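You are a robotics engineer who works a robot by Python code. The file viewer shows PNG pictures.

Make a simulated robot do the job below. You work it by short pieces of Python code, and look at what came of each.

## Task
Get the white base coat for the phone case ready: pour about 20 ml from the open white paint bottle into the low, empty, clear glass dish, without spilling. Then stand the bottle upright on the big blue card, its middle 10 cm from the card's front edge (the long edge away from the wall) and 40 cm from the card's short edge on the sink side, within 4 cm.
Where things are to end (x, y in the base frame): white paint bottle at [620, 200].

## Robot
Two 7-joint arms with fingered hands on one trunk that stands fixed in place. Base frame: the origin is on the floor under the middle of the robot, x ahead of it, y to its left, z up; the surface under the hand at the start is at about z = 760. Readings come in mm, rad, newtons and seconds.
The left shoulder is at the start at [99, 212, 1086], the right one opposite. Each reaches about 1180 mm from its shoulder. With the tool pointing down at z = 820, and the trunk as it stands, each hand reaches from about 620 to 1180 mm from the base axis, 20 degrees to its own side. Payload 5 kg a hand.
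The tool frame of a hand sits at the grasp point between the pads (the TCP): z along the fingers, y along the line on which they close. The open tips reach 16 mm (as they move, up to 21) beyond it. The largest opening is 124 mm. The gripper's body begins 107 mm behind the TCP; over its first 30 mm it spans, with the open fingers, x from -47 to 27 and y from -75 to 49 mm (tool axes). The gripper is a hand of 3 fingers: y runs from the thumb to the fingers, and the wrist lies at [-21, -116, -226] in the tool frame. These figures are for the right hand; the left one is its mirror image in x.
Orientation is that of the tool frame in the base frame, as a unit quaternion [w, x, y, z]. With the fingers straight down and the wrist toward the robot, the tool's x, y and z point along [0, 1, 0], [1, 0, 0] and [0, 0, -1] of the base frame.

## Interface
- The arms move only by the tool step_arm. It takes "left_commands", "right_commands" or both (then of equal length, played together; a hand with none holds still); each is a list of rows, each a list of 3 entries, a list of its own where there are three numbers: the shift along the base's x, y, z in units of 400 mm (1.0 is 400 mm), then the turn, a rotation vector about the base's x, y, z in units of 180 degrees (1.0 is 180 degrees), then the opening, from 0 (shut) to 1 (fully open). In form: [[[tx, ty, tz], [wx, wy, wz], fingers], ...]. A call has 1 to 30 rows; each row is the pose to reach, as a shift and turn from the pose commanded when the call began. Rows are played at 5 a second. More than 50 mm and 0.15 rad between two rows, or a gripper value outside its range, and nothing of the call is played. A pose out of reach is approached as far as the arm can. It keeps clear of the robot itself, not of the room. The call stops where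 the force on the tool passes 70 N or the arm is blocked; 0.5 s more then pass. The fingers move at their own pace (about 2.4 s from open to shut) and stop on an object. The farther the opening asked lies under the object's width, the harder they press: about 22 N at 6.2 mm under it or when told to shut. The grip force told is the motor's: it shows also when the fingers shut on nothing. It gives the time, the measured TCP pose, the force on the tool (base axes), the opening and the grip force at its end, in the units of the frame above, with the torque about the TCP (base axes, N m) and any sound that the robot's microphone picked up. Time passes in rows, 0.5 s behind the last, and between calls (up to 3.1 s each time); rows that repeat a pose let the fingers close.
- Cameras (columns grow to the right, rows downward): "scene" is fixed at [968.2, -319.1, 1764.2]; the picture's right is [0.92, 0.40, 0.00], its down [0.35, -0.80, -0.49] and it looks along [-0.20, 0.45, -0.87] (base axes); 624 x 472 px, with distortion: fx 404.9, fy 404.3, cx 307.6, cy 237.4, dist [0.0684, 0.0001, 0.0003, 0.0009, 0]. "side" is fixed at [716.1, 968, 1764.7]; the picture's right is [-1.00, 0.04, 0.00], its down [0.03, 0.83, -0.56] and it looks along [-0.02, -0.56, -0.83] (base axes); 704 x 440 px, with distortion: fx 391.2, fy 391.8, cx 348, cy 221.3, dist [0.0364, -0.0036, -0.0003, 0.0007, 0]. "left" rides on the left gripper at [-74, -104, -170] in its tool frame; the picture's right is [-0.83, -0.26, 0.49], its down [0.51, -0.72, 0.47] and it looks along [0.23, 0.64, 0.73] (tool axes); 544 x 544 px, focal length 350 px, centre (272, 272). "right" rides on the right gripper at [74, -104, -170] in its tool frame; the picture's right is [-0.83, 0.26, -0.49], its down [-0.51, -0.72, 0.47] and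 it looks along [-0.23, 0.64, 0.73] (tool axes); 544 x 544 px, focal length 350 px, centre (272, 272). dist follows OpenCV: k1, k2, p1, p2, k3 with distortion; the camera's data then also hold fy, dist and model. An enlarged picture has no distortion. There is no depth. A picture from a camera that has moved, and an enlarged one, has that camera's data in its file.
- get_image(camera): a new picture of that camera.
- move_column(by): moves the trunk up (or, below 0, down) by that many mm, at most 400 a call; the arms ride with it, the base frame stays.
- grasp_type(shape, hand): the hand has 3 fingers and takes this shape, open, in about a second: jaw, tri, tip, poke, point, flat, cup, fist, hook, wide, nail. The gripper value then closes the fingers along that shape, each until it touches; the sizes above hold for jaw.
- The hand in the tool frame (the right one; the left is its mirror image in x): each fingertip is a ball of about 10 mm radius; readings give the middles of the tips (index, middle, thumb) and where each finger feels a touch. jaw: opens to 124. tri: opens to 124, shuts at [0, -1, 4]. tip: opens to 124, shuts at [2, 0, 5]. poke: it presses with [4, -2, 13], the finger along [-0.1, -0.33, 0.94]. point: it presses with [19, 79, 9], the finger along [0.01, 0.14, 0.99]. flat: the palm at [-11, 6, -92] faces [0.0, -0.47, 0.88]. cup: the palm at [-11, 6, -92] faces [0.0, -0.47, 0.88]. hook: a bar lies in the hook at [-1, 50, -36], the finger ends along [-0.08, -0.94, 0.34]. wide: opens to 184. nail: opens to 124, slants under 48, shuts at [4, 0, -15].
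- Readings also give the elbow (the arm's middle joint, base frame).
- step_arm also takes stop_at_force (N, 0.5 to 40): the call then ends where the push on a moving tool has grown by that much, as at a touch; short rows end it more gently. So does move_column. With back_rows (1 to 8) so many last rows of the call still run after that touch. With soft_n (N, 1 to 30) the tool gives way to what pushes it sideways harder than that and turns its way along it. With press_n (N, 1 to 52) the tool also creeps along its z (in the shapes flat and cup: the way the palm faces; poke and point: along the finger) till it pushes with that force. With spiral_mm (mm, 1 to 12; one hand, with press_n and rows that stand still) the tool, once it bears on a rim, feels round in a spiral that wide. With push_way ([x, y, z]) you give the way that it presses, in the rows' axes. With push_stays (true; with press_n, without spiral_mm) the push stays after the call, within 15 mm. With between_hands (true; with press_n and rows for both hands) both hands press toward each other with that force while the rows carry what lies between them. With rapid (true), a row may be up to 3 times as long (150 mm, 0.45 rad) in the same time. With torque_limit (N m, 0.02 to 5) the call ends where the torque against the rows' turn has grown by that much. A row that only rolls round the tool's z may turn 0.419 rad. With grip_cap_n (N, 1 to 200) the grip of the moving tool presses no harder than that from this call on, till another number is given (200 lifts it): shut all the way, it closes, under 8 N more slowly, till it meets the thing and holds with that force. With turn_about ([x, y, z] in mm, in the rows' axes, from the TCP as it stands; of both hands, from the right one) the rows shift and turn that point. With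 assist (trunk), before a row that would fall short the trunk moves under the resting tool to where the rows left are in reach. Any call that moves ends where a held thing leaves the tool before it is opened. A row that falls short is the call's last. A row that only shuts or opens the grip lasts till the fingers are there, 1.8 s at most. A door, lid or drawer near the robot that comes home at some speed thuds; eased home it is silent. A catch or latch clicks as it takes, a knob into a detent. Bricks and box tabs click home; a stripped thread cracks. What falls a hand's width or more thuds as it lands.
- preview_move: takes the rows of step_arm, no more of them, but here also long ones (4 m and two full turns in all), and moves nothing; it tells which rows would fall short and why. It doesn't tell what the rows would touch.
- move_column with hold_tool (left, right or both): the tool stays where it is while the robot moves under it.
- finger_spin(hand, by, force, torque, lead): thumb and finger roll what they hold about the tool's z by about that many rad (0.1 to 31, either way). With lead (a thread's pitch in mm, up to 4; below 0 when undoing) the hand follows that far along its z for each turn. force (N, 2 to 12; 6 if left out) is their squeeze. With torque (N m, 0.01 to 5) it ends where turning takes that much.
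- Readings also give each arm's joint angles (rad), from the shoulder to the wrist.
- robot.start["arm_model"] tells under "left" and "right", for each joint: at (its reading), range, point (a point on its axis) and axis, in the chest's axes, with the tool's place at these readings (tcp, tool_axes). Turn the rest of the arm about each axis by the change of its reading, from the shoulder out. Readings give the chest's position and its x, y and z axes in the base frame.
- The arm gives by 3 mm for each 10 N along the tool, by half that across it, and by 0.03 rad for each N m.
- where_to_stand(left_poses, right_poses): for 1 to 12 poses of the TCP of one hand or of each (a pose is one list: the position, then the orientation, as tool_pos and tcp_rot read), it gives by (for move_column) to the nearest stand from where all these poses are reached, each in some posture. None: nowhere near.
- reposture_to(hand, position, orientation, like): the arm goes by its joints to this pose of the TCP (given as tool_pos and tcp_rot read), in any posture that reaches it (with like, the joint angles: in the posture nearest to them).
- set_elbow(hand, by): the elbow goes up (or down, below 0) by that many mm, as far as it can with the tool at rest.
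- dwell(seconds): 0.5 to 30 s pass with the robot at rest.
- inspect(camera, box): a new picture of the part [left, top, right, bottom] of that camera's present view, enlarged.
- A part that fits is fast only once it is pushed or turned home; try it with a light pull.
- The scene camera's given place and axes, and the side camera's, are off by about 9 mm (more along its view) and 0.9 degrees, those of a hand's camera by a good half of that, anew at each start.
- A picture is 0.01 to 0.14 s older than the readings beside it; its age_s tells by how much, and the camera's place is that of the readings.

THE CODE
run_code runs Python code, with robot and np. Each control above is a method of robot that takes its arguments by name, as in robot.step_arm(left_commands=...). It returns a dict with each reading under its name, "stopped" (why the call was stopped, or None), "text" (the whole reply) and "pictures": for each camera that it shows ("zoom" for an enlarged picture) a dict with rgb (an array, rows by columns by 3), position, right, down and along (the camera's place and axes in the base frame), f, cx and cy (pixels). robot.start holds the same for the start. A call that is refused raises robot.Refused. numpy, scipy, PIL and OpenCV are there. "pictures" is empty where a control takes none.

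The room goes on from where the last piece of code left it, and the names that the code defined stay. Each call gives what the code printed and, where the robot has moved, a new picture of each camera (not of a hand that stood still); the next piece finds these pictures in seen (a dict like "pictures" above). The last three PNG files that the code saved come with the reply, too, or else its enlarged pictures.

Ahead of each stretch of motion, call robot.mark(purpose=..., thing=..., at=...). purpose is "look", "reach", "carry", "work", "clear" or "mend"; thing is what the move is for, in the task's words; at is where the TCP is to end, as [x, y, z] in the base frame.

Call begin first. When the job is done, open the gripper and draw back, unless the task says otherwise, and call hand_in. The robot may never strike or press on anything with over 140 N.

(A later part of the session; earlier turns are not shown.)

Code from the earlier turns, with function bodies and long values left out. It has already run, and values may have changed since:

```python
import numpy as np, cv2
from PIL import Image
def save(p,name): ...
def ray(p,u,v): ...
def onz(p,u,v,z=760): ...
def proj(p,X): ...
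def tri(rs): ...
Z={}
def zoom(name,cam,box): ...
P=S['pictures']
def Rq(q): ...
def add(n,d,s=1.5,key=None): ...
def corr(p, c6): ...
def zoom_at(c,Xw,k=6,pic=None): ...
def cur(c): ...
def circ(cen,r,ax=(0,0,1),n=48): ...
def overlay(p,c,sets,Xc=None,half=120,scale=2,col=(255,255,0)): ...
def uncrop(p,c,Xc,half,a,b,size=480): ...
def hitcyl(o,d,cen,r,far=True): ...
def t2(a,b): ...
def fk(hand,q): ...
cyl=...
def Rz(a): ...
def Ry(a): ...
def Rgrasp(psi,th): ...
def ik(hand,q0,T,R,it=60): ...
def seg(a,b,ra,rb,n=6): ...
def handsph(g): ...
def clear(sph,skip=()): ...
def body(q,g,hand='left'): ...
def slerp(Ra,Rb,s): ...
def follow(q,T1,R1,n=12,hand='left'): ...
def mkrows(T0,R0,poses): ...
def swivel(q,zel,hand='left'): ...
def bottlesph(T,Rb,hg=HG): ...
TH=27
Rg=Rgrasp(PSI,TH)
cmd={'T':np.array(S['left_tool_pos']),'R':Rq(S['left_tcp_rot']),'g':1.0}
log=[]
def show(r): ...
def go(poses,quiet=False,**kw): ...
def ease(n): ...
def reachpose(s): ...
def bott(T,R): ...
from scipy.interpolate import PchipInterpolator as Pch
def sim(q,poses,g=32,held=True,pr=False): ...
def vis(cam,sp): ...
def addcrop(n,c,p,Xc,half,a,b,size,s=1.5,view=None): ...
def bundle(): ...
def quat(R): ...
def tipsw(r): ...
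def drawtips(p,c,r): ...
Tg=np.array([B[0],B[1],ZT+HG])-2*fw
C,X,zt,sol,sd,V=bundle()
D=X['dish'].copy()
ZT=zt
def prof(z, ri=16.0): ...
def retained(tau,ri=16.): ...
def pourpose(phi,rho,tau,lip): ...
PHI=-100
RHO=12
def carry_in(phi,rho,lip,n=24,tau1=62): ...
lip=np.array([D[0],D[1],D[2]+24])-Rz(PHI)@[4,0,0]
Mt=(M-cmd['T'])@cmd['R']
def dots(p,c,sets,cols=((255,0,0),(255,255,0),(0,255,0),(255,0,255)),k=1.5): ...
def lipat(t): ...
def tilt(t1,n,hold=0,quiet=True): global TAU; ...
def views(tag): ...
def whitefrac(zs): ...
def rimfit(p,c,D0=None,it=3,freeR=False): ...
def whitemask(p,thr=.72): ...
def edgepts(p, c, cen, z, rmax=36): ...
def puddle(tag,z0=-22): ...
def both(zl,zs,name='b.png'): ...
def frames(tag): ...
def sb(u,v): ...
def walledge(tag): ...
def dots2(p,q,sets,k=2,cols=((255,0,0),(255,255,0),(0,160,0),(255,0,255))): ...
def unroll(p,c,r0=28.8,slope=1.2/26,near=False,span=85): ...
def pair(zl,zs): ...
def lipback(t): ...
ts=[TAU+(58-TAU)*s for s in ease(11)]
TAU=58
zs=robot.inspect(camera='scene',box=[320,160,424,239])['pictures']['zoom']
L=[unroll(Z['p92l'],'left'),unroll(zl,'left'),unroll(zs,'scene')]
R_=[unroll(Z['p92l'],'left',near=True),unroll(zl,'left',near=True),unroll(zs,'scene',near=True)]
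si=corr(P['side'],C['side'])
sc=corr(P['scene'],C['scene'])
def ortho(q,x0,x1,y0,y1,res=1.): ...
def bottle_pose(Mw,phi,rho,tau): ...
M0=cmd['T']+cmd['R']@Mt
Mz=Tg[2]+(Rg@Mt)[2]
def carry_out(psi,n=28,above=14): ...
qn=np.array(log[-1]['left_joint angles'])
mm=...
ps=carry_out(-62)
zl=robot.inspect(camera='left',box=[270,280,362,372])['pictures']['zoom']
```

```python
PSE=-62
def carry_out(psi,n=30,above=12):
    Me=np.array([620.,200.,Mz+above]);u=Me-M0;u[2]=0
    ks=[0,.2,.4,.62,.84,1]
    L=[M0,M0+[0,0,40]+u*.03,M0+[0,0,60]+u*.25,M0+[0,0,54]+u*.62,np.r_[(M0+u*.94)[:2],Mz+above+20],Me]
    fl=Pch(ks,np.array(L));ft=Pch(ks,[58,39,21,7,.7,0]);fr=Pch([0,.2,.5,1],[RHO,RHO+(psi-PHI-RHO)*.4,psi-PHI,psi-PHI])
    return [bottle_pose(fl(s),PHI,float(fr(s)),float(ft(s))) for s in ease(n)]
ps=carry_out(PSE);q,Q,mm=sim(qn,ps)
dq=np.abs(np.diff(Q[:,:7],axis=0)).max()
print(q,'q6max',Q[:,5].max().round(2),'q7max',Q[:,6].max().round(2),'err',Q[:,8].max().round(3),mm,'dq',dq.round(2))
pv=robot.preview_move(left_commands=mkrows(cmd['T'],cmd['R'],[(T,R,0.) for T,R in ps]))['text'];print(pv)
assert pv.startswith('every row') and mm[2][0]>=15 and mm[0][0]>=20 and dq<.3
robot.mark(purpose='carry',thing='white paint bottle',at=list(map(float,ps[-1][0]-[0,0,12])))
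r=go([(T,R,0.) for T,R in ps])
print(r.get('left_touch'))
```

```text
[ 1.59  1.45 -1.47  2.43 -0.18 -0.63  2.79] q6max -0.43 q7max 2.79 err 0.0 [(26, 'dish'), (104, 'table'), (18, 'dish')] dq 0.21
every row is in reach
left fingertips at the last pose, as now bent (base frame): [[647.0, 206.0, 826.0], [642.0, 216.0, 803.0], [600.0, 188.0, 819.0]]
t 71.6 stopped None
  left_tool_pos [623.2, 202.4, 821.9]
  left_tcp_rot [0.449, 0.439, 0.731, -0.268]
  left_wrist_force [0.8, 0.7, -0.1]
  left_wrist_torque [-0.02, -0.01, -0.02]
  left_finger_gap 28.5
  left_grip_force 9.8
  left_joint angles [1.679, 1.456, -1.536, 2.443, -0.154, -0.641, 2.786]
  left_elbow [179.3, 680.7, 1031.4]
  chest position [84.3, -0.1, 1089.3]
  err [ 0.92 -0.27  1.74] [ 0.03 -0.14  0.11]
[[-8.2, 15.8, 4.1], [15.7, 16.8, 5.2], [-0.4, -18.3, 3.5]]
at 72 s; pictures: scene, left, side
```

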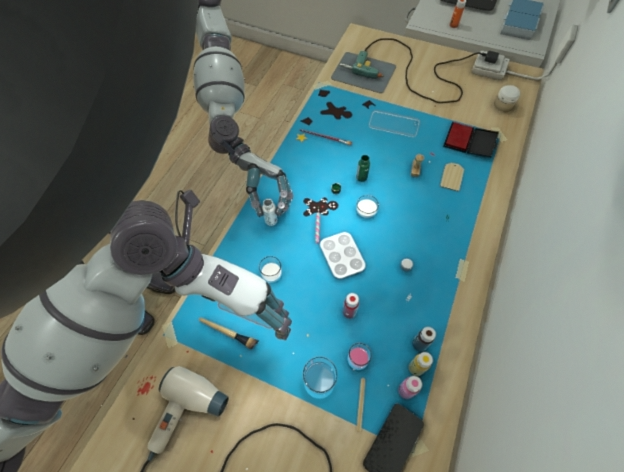

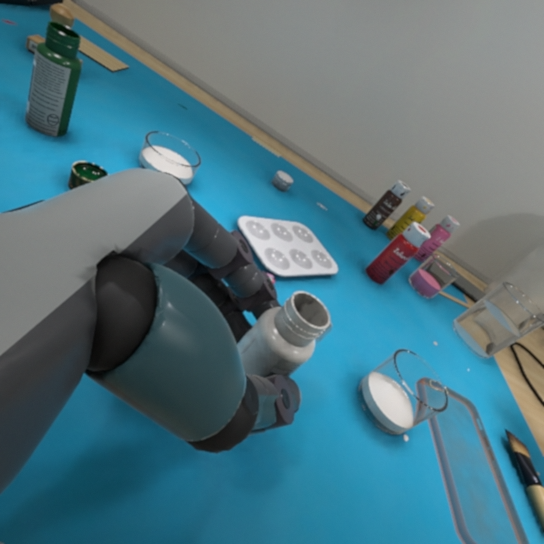

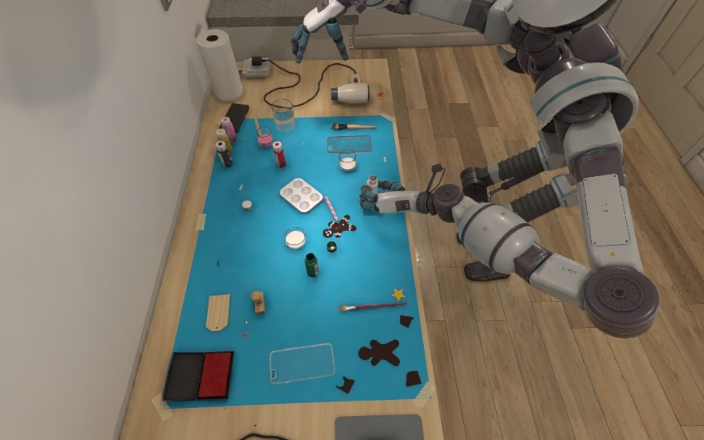

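```python
Ta=cmd['T'].copy();Re=cmd['R'].copy()
robot.mark(purpose='carry',thing='white paint bottle',at=list(map(float,Ta-[0,0,13])))
r=go([(Ta-[0,0,d],Re,0.) for d in (3.5,7,9.5,11.5,13,14.5,16)],stop_at_force=2.5)
print(r['text'][:700])
Image.fromarray(zoom_at('scene',np.array([620,200,800.]),6,P['scene'])['rgb']).save('a.png')
```

```text
t 73.2 stopped stopped in row 6 (left hand): the force on the tool changed by as much as was asked; the commanded pose now lies on the row's line, as far along as the tool got
  left_tool_pos [621.9, 203.9, 808.4]
  left_tcp_rot [0.449, 0.439, 0.731, -0.268]
  left_wrist_force [-0.4, -0.1, 0.4]
  left_wrist_torque [-0.03, -0.01, 0.02]
  left_finger_gap 28.6
  left_grip_force 9.7
  left_joint angles [1.649, 1.445, -1.536, 2.428, -0.201, -0.639, 2.812]
  left_elbow [184.0, 683.4, 1027.2]
  chest position [85.3, 0.9, 1090.0]
  err [-0.38  1.23  4.24] [ 0.03 -0.14  0.11]
time: 73.2
left_tool_pos: [621.9, 203.9, 808.4]
left_tcp_rot: [0.449, 0.439, 0.731, -0.268]
left_wrist_force: [-0.4, -0.1, 0.4]
left_wrist_torque: [-0.03, -0.01, 0.02]
left_finger_gap: 28.6
left_grip_force: 9.7
left_shape: jaw
left_fingertips: [[-8.4, 23.0, 5.2], [16.6, 23.7, 5.0], [-0.5, -25.7, 3.5]]
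left_touch: [[-8.0, 15.6, 3.8], [16.3, 16.4, 5.2], [0.5, -17.0, 2.7]]
left_joint angles: [1.649, 1.445, -1.536, 2.428, -0.201, -0.639, 2.812]
left_elbow: [184.0, 683.4, 1027.2]
right_tool_pos: [766.7, -134.1, 1051.3]
right_tcp_rot: [0.0, 0.708, 0.706, 0.0]
right_wrist_force: [-0.7, 0.4, 0.4]
right_wrist_torque: [-0.01, -0.04, 0.0]
right_finger_gap: 123.7
right_grip_force: 0.0
right_shape: jaw
r
at 73 s; pictures: scene, left, side, a.png
```

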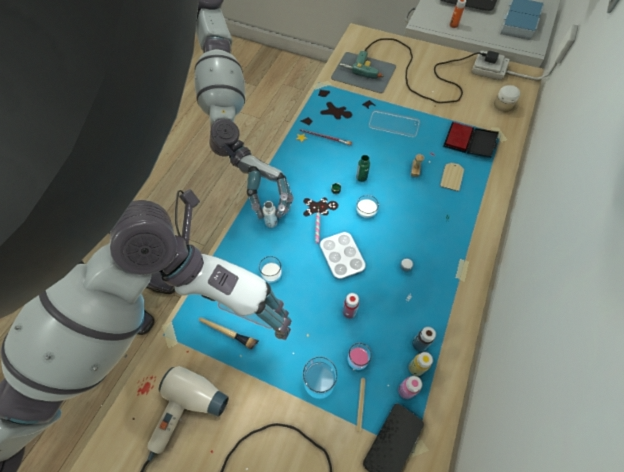

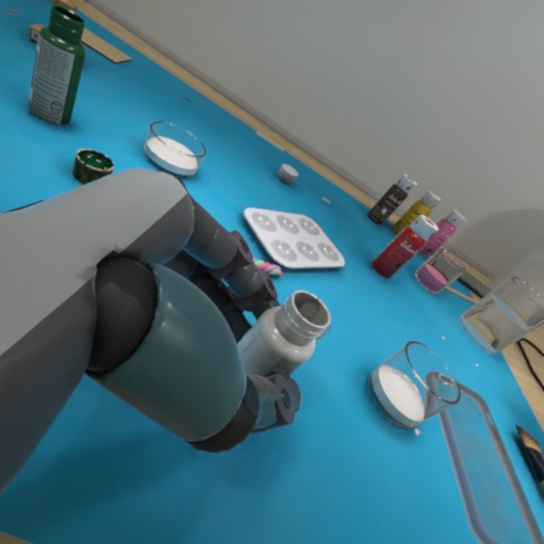

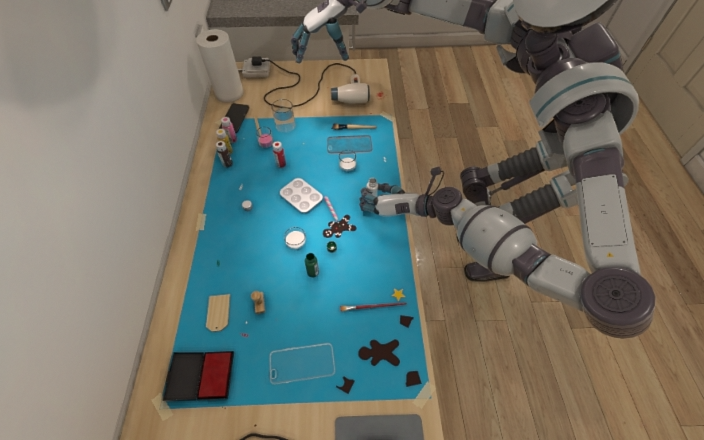

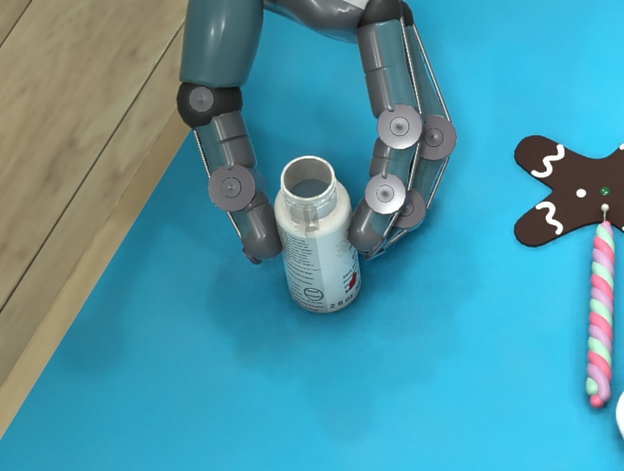

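```python
Ta=cmd['T'].copy();Re=cmd['R'].copy();fe=Rz(PSE)@[1,0,0]
fl=Pch([0,.4,1],np.array([Ta,Ta-45*fe+[0,0,42],Ta-95*fe+[0,0,150]]))
ss=ease(11);ps=[(fl(s),Re,float(min(1,.55+.7*s))) for s in ss]
cyl['white']=(620,200,17.5,854)
q=np.array(log[-1]['left_joint angles']);ok=True
for T,R,g in ps:
    q,e=follow(q,T,R,2);sp,arm,pts=body(q,g*124);print(T.round(),q,round(e,3),clear(sp)[:2]);ok&=e<.01 and clear(sp)[0][0]>8
pv=robot.preview_move(left_commands=mkrows(cmd['T'],cmd['R'],ps))['text'];print(pv)
assert ok and pv.startswith('every row')
robot.mark(purpose='clear',thing='white paint bottle',at=list(map(float,ps[-1][0])))
r=go([(Ta,Re,.55)]+ps)
```

```text
[619. 209. 812.] [ 1.63  1.46 -1.54  2.42 -0.23 -0.62  2.84] 0.0 [(14, 'white'), (25, 'table')]
[615. 216. 818.] [ 1.64  1.48 -1.54  2.43 -0.23 -0.6   2.84] 0.0 [(19, 'white'), (31, 'table')]
[610. 226. 827.] [ 1.65  1.52 -1.53  2.44 -0.21 -0.58  2.83] 0.0 [(27, 'white'), (40, 'table')]
[605. 236. 840.] [ 1.66  1.56 -1.52  2.46 -0.18 -0.55  2.82] 0.0 [(37, 'white'), (53, 'table')]
[599. 247. 855.] [ 1.68  1.61 -1.51  2.47 -0.13 -0.52  2.79] 0.0 [(49, 'white'), (68, 'table')]
[594. 257. 874.] [ 1.69  1.65 -1.48  2.49 -0.06 -0.48  2.75] 0.0 [(63, 'white'), (87, 'table')]
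[589. 266. 894.] [ 1.7   1.7  -1.44  2.5   0.03 -0.45  2.69] 0.0 [(79, 'white'), (107, 'table')]
[584. 274. 915.] [ 1.7   1.74 -1.39  2.51  0.14 -0.42  2.63] 0.0 [(95, 'white'), (127, 'table')]
[581. 281. 933.] [ 1.69  1.77 -1.33  2.51  0.24 -0.4   2.57] 0.012 [(110, 'white'), (146, 'table')]
[579. 285. 948.] [ 1.67  1.8  -1.28  2.51  0.32 -0.39  2.52] 0.021 [(122, 'white'), (161, 'table')]
[577. 288. 958.] [ 1.66  1.82 -1.24  2.51  0.37 -0.38  2.49] 0.025 [(131, 'white'), (171, 'table')]
left hand would fall short: row 8, 9, 10, 11 (row 8: joint 4 at its end (1 is at the shoulder); short by 12.0 mm and 0.0 rad; the last pose is in reach with the trunk moved by 50.0 mm; with assist the robot looks for a place from which the rows are in reach)
left fingertips at the last pose, as now bent (base frame): [[602.0, 290.0, 965.0], [597.0, 300.0, 942.0], [556.0, 272.0, 958.0]]
Traceback (most recent call last):
  File "code42", line 10, in <module>
    assert ok and pv.startswith('every row')
           ^^^^^^^^^^^^^^^^^^^^^^^^^^^^^^^^^
AssertionError
at 76 s; pictures: scene, side
```

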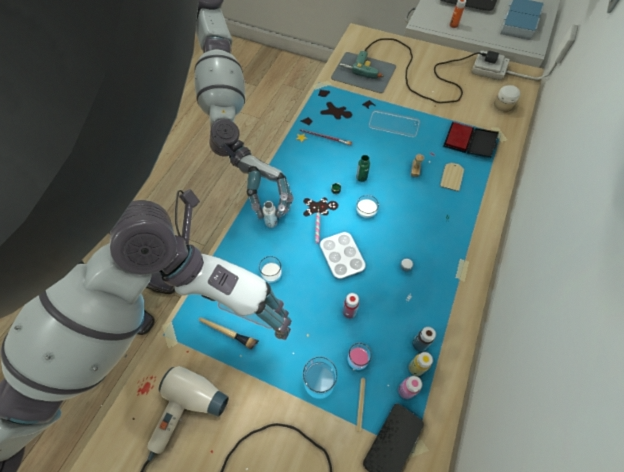

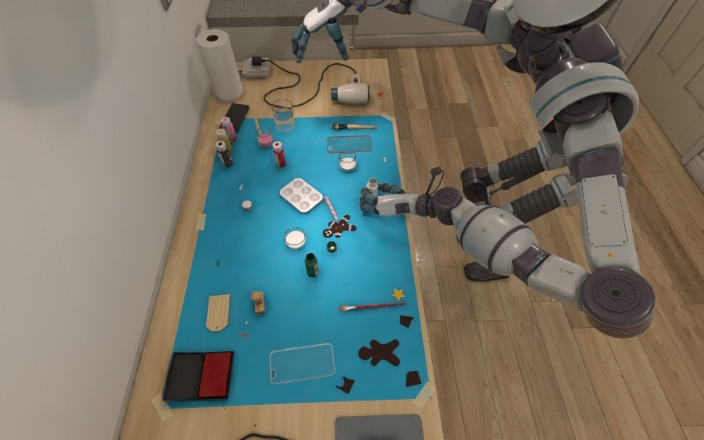

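```python
fl=Pch([0,.35,1],np.array([Ta,Ta+[-10,42,34],Ta+[-6,125,135]]))
ps=[(fl(s),Re,float(min(1,.55+.7*s))) for s in ss]
q=np.array(log[-1]['left_joint angles']);ok=True
for T,R,g in ps:
    q,e=follow(q,T,R,2);sp,arm,pts=body(q,g*124);print(T.round(),q,round(e,3),clear(sp)[:2]);ok&=e<.005 and clear(sp)[0][0]>8
pv=robot.preview_move(left_commands=mkrows(cmd['T'],cmd['R'],ps))['text'];print(pv)
assert ok and pv.startswith('every row')
robot.mark(purpose='clear',thing='white paint bottle',at=list(map(float,ps[-1][0])))
r=go([(Ta,Re,.55)]+ps)
```

```text
[620. 209. 812.] [ 1.63  1.46 -1.54  2.42 -0.23 -0.62  2.84] 0.0 [(14, 'white'), (25, 'table')]
[617. 218. 818.] [ 1.64  1.48 -1.54  2.42 -0.22 -0.6   2.84] 0.0 [(17, 'white'), (31, 'table')]
[614. 229. 827.] [ 1.65  1.52 -1.53  2.43 -0.21 -0.57  2.83] 0.0 [(23, 'white'), (40, 'table')]
[612. 242. 839.] [ 1.66  1.56 -1.52  2.43 -0.17 -0.53  2.82] 0.0 [(31, 'white'), (51, 'table')]
[612. 257. 853.] [ 1.68  1.6  -1.5   2.43 -0.12 -0.48  2.79] 0.0 [(39, 'white'), (66, 'table')]
[612. 272. 870.] [ 1.7   1.64 -1.48  2.43 -0.04 -0.44  2.74] 0.0 [(51, 'white'), (83, 'table')]
[612. 288. 888.] [ 1.7   1.68 -1.44  2.42  0.06 -0.39  2.67] 0.0 [(66, 'white'), (101, 'table')]
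[613. 302. 906.] [ 1.69  1.72 -1.38  2.42  0.17 -0.35  2.59] 0.0 [(82, 'white'), (118, 'table')]
[614. 314. 922.] [ 1.67  1.75 -1.32  2.41  0.28 -0.32  2.51] 0.0 [(98, 'white'), (131, 'gcap')]
[615. 323. 935.] [ 1.64  1.77 -1.26  2.4   0.37 -0.29  2.45] 0.0 [(112, 'white'), (140, 'gcap')]
[616. 329. 943.] [ 1.61  1.79 -1.22  2.39  0.42 -0.28  2.41] 0.0 [(120, 'white'), (141, 'green')]
every row is in reach
left fingertips at the last pose, as now bent (base frame): [[641.0, 331.0, 950.0], [636.0, 341.0, 927.0], [595.0, 312.0, 942.0]]
t 83.9 stopped None
  left_tool_pos [616.1, 328.0, 942.8]
  left_tcp_rot [0.449, 0.439, 0.731, -0.268]
  left_wrist_force [-0.6, -0.1, 0.2]
  left_wrist_torque [0.01, -0.01, 0.02]
  left_finger_gap 118.5
  left_grip_force 0.0
  left_joint angles [1.58, 1.796, -1.164, 2.398, 0.463, -0.281, 2.393]
  left_elbow [46.3, 684.9, 1135.7]
  chest position [85.4, 0.9, 1090.0]
  err [ 0.2 -0.9 -0.6] [0. 0. 0.]
at 84 s; pictures: scene, left, side
```

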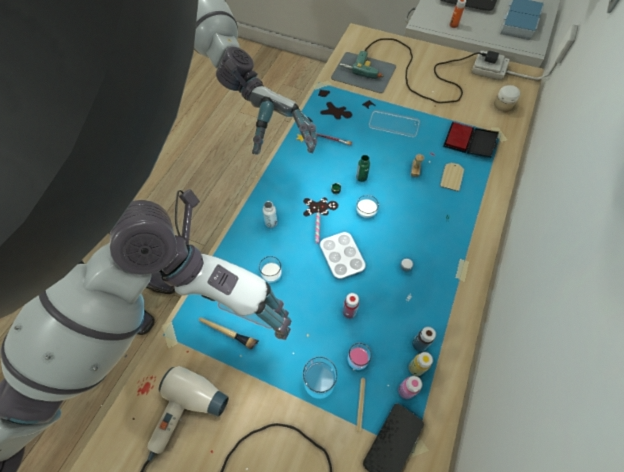

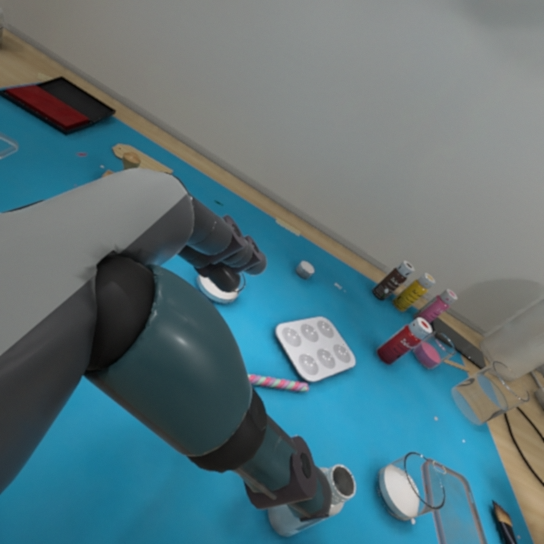

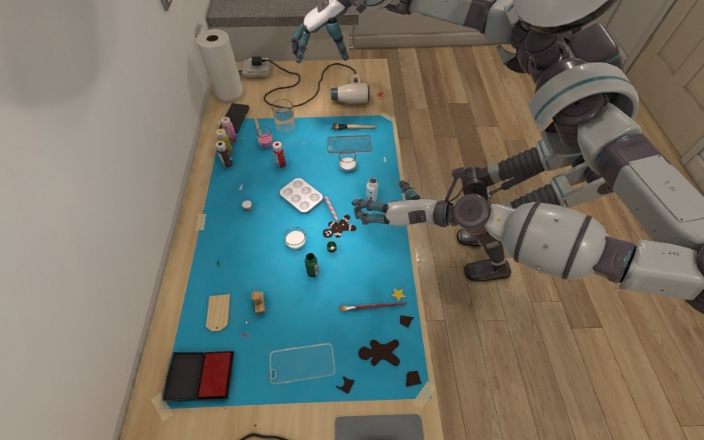

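```python
Xe=np.array([620,200,ZT+92.])
a=zoom_at('scene',Xe-[0,0,40],6,P['scene']);b=zoom_at('side',Xe-[0,0,40],6,P['side'])
sets=[circ(Xe,11.7,n=20),circ([620,200,ZT+1],17,n=20)]
i1=np.hstack([overlay(a,'scene',sets,Xe-[0,0,45],half=120,scale=2,col=(255,0,0)),overlay(b,'side',sets,Xe-[0,0,45],half=120,scale=2,col=(255,0,0))])
Image.fromarray(i1).save('a.png')
ds=zoom_at('scene',D,6,P['scene']);di=zoom_at('side',D,6,P['side'])
print(rimfit(ds,'scene')[0],rimfit(di,'side')[0])
Image.fromarray(np.vstack([np.hstack([unroll(ds,'scene'),unroll(ds,'scene',near=True)]),np.hstack([unroll(di,'side'),unroll(di,'side',near=True)])])).save('b.png')
w1=robot.inspect(camera='scene',box=[240,150,440,301])['pictures']['zoom'];w2=robot.inspect(camera='side',box=[220,150,420,275])['pictures']['zoom']
Image.fromarray(np.hstack([w1['rgb'][:440],w2['rgb'][:440]])).save('c.png')
```

```text
[859.29 351.28 787.82] [859.75 349.35 787.96]
at 88 s; pictures: a.png, b.png, c.png
```

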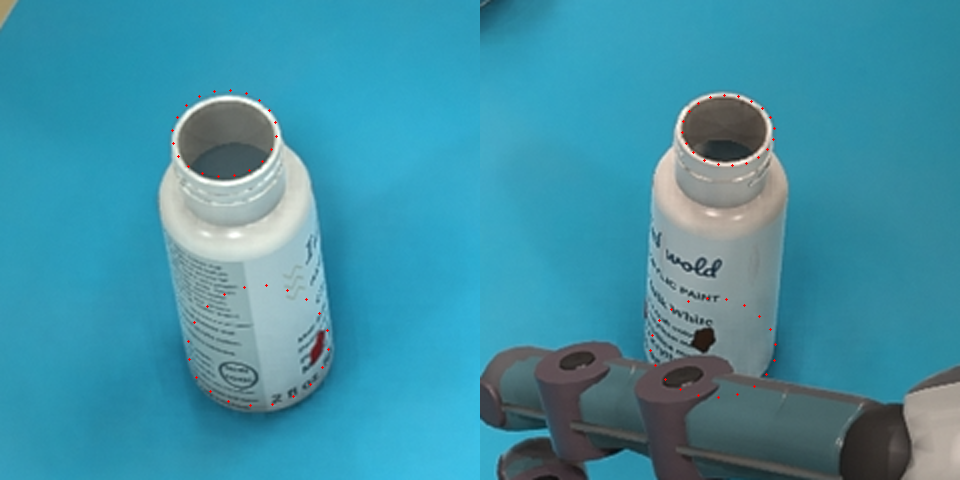

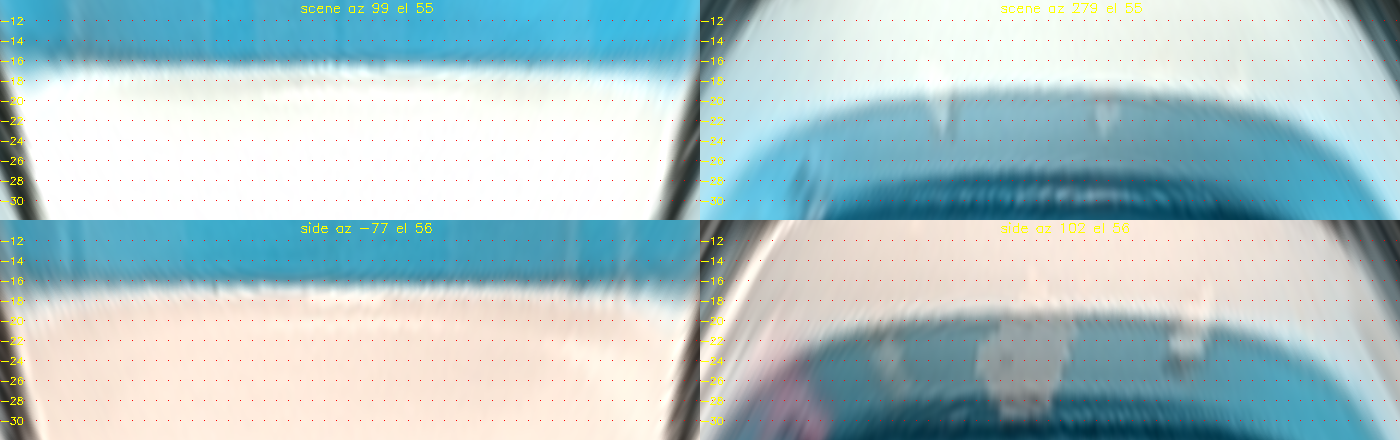

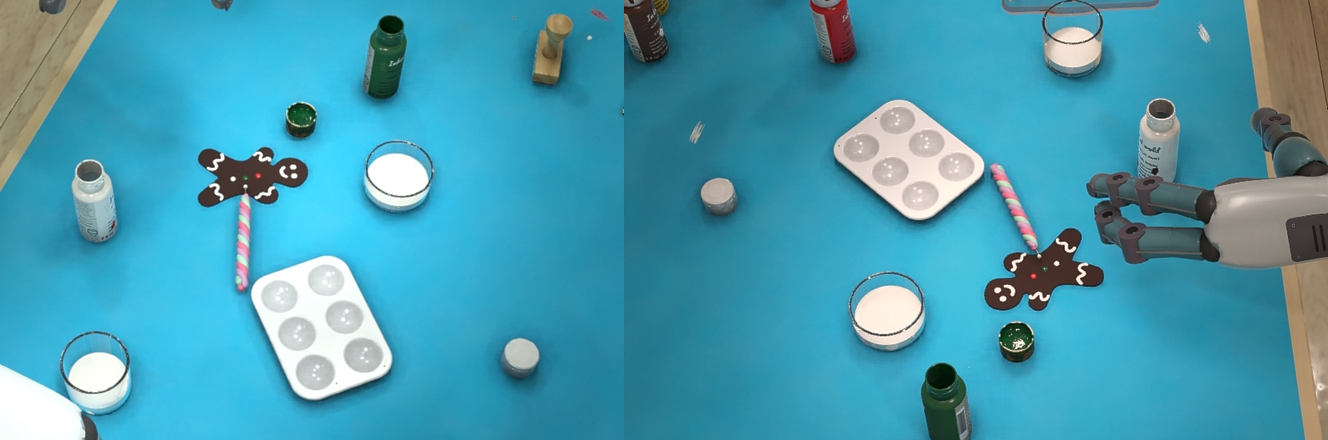

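Request:
hand_in()

```text
Handed in.
```

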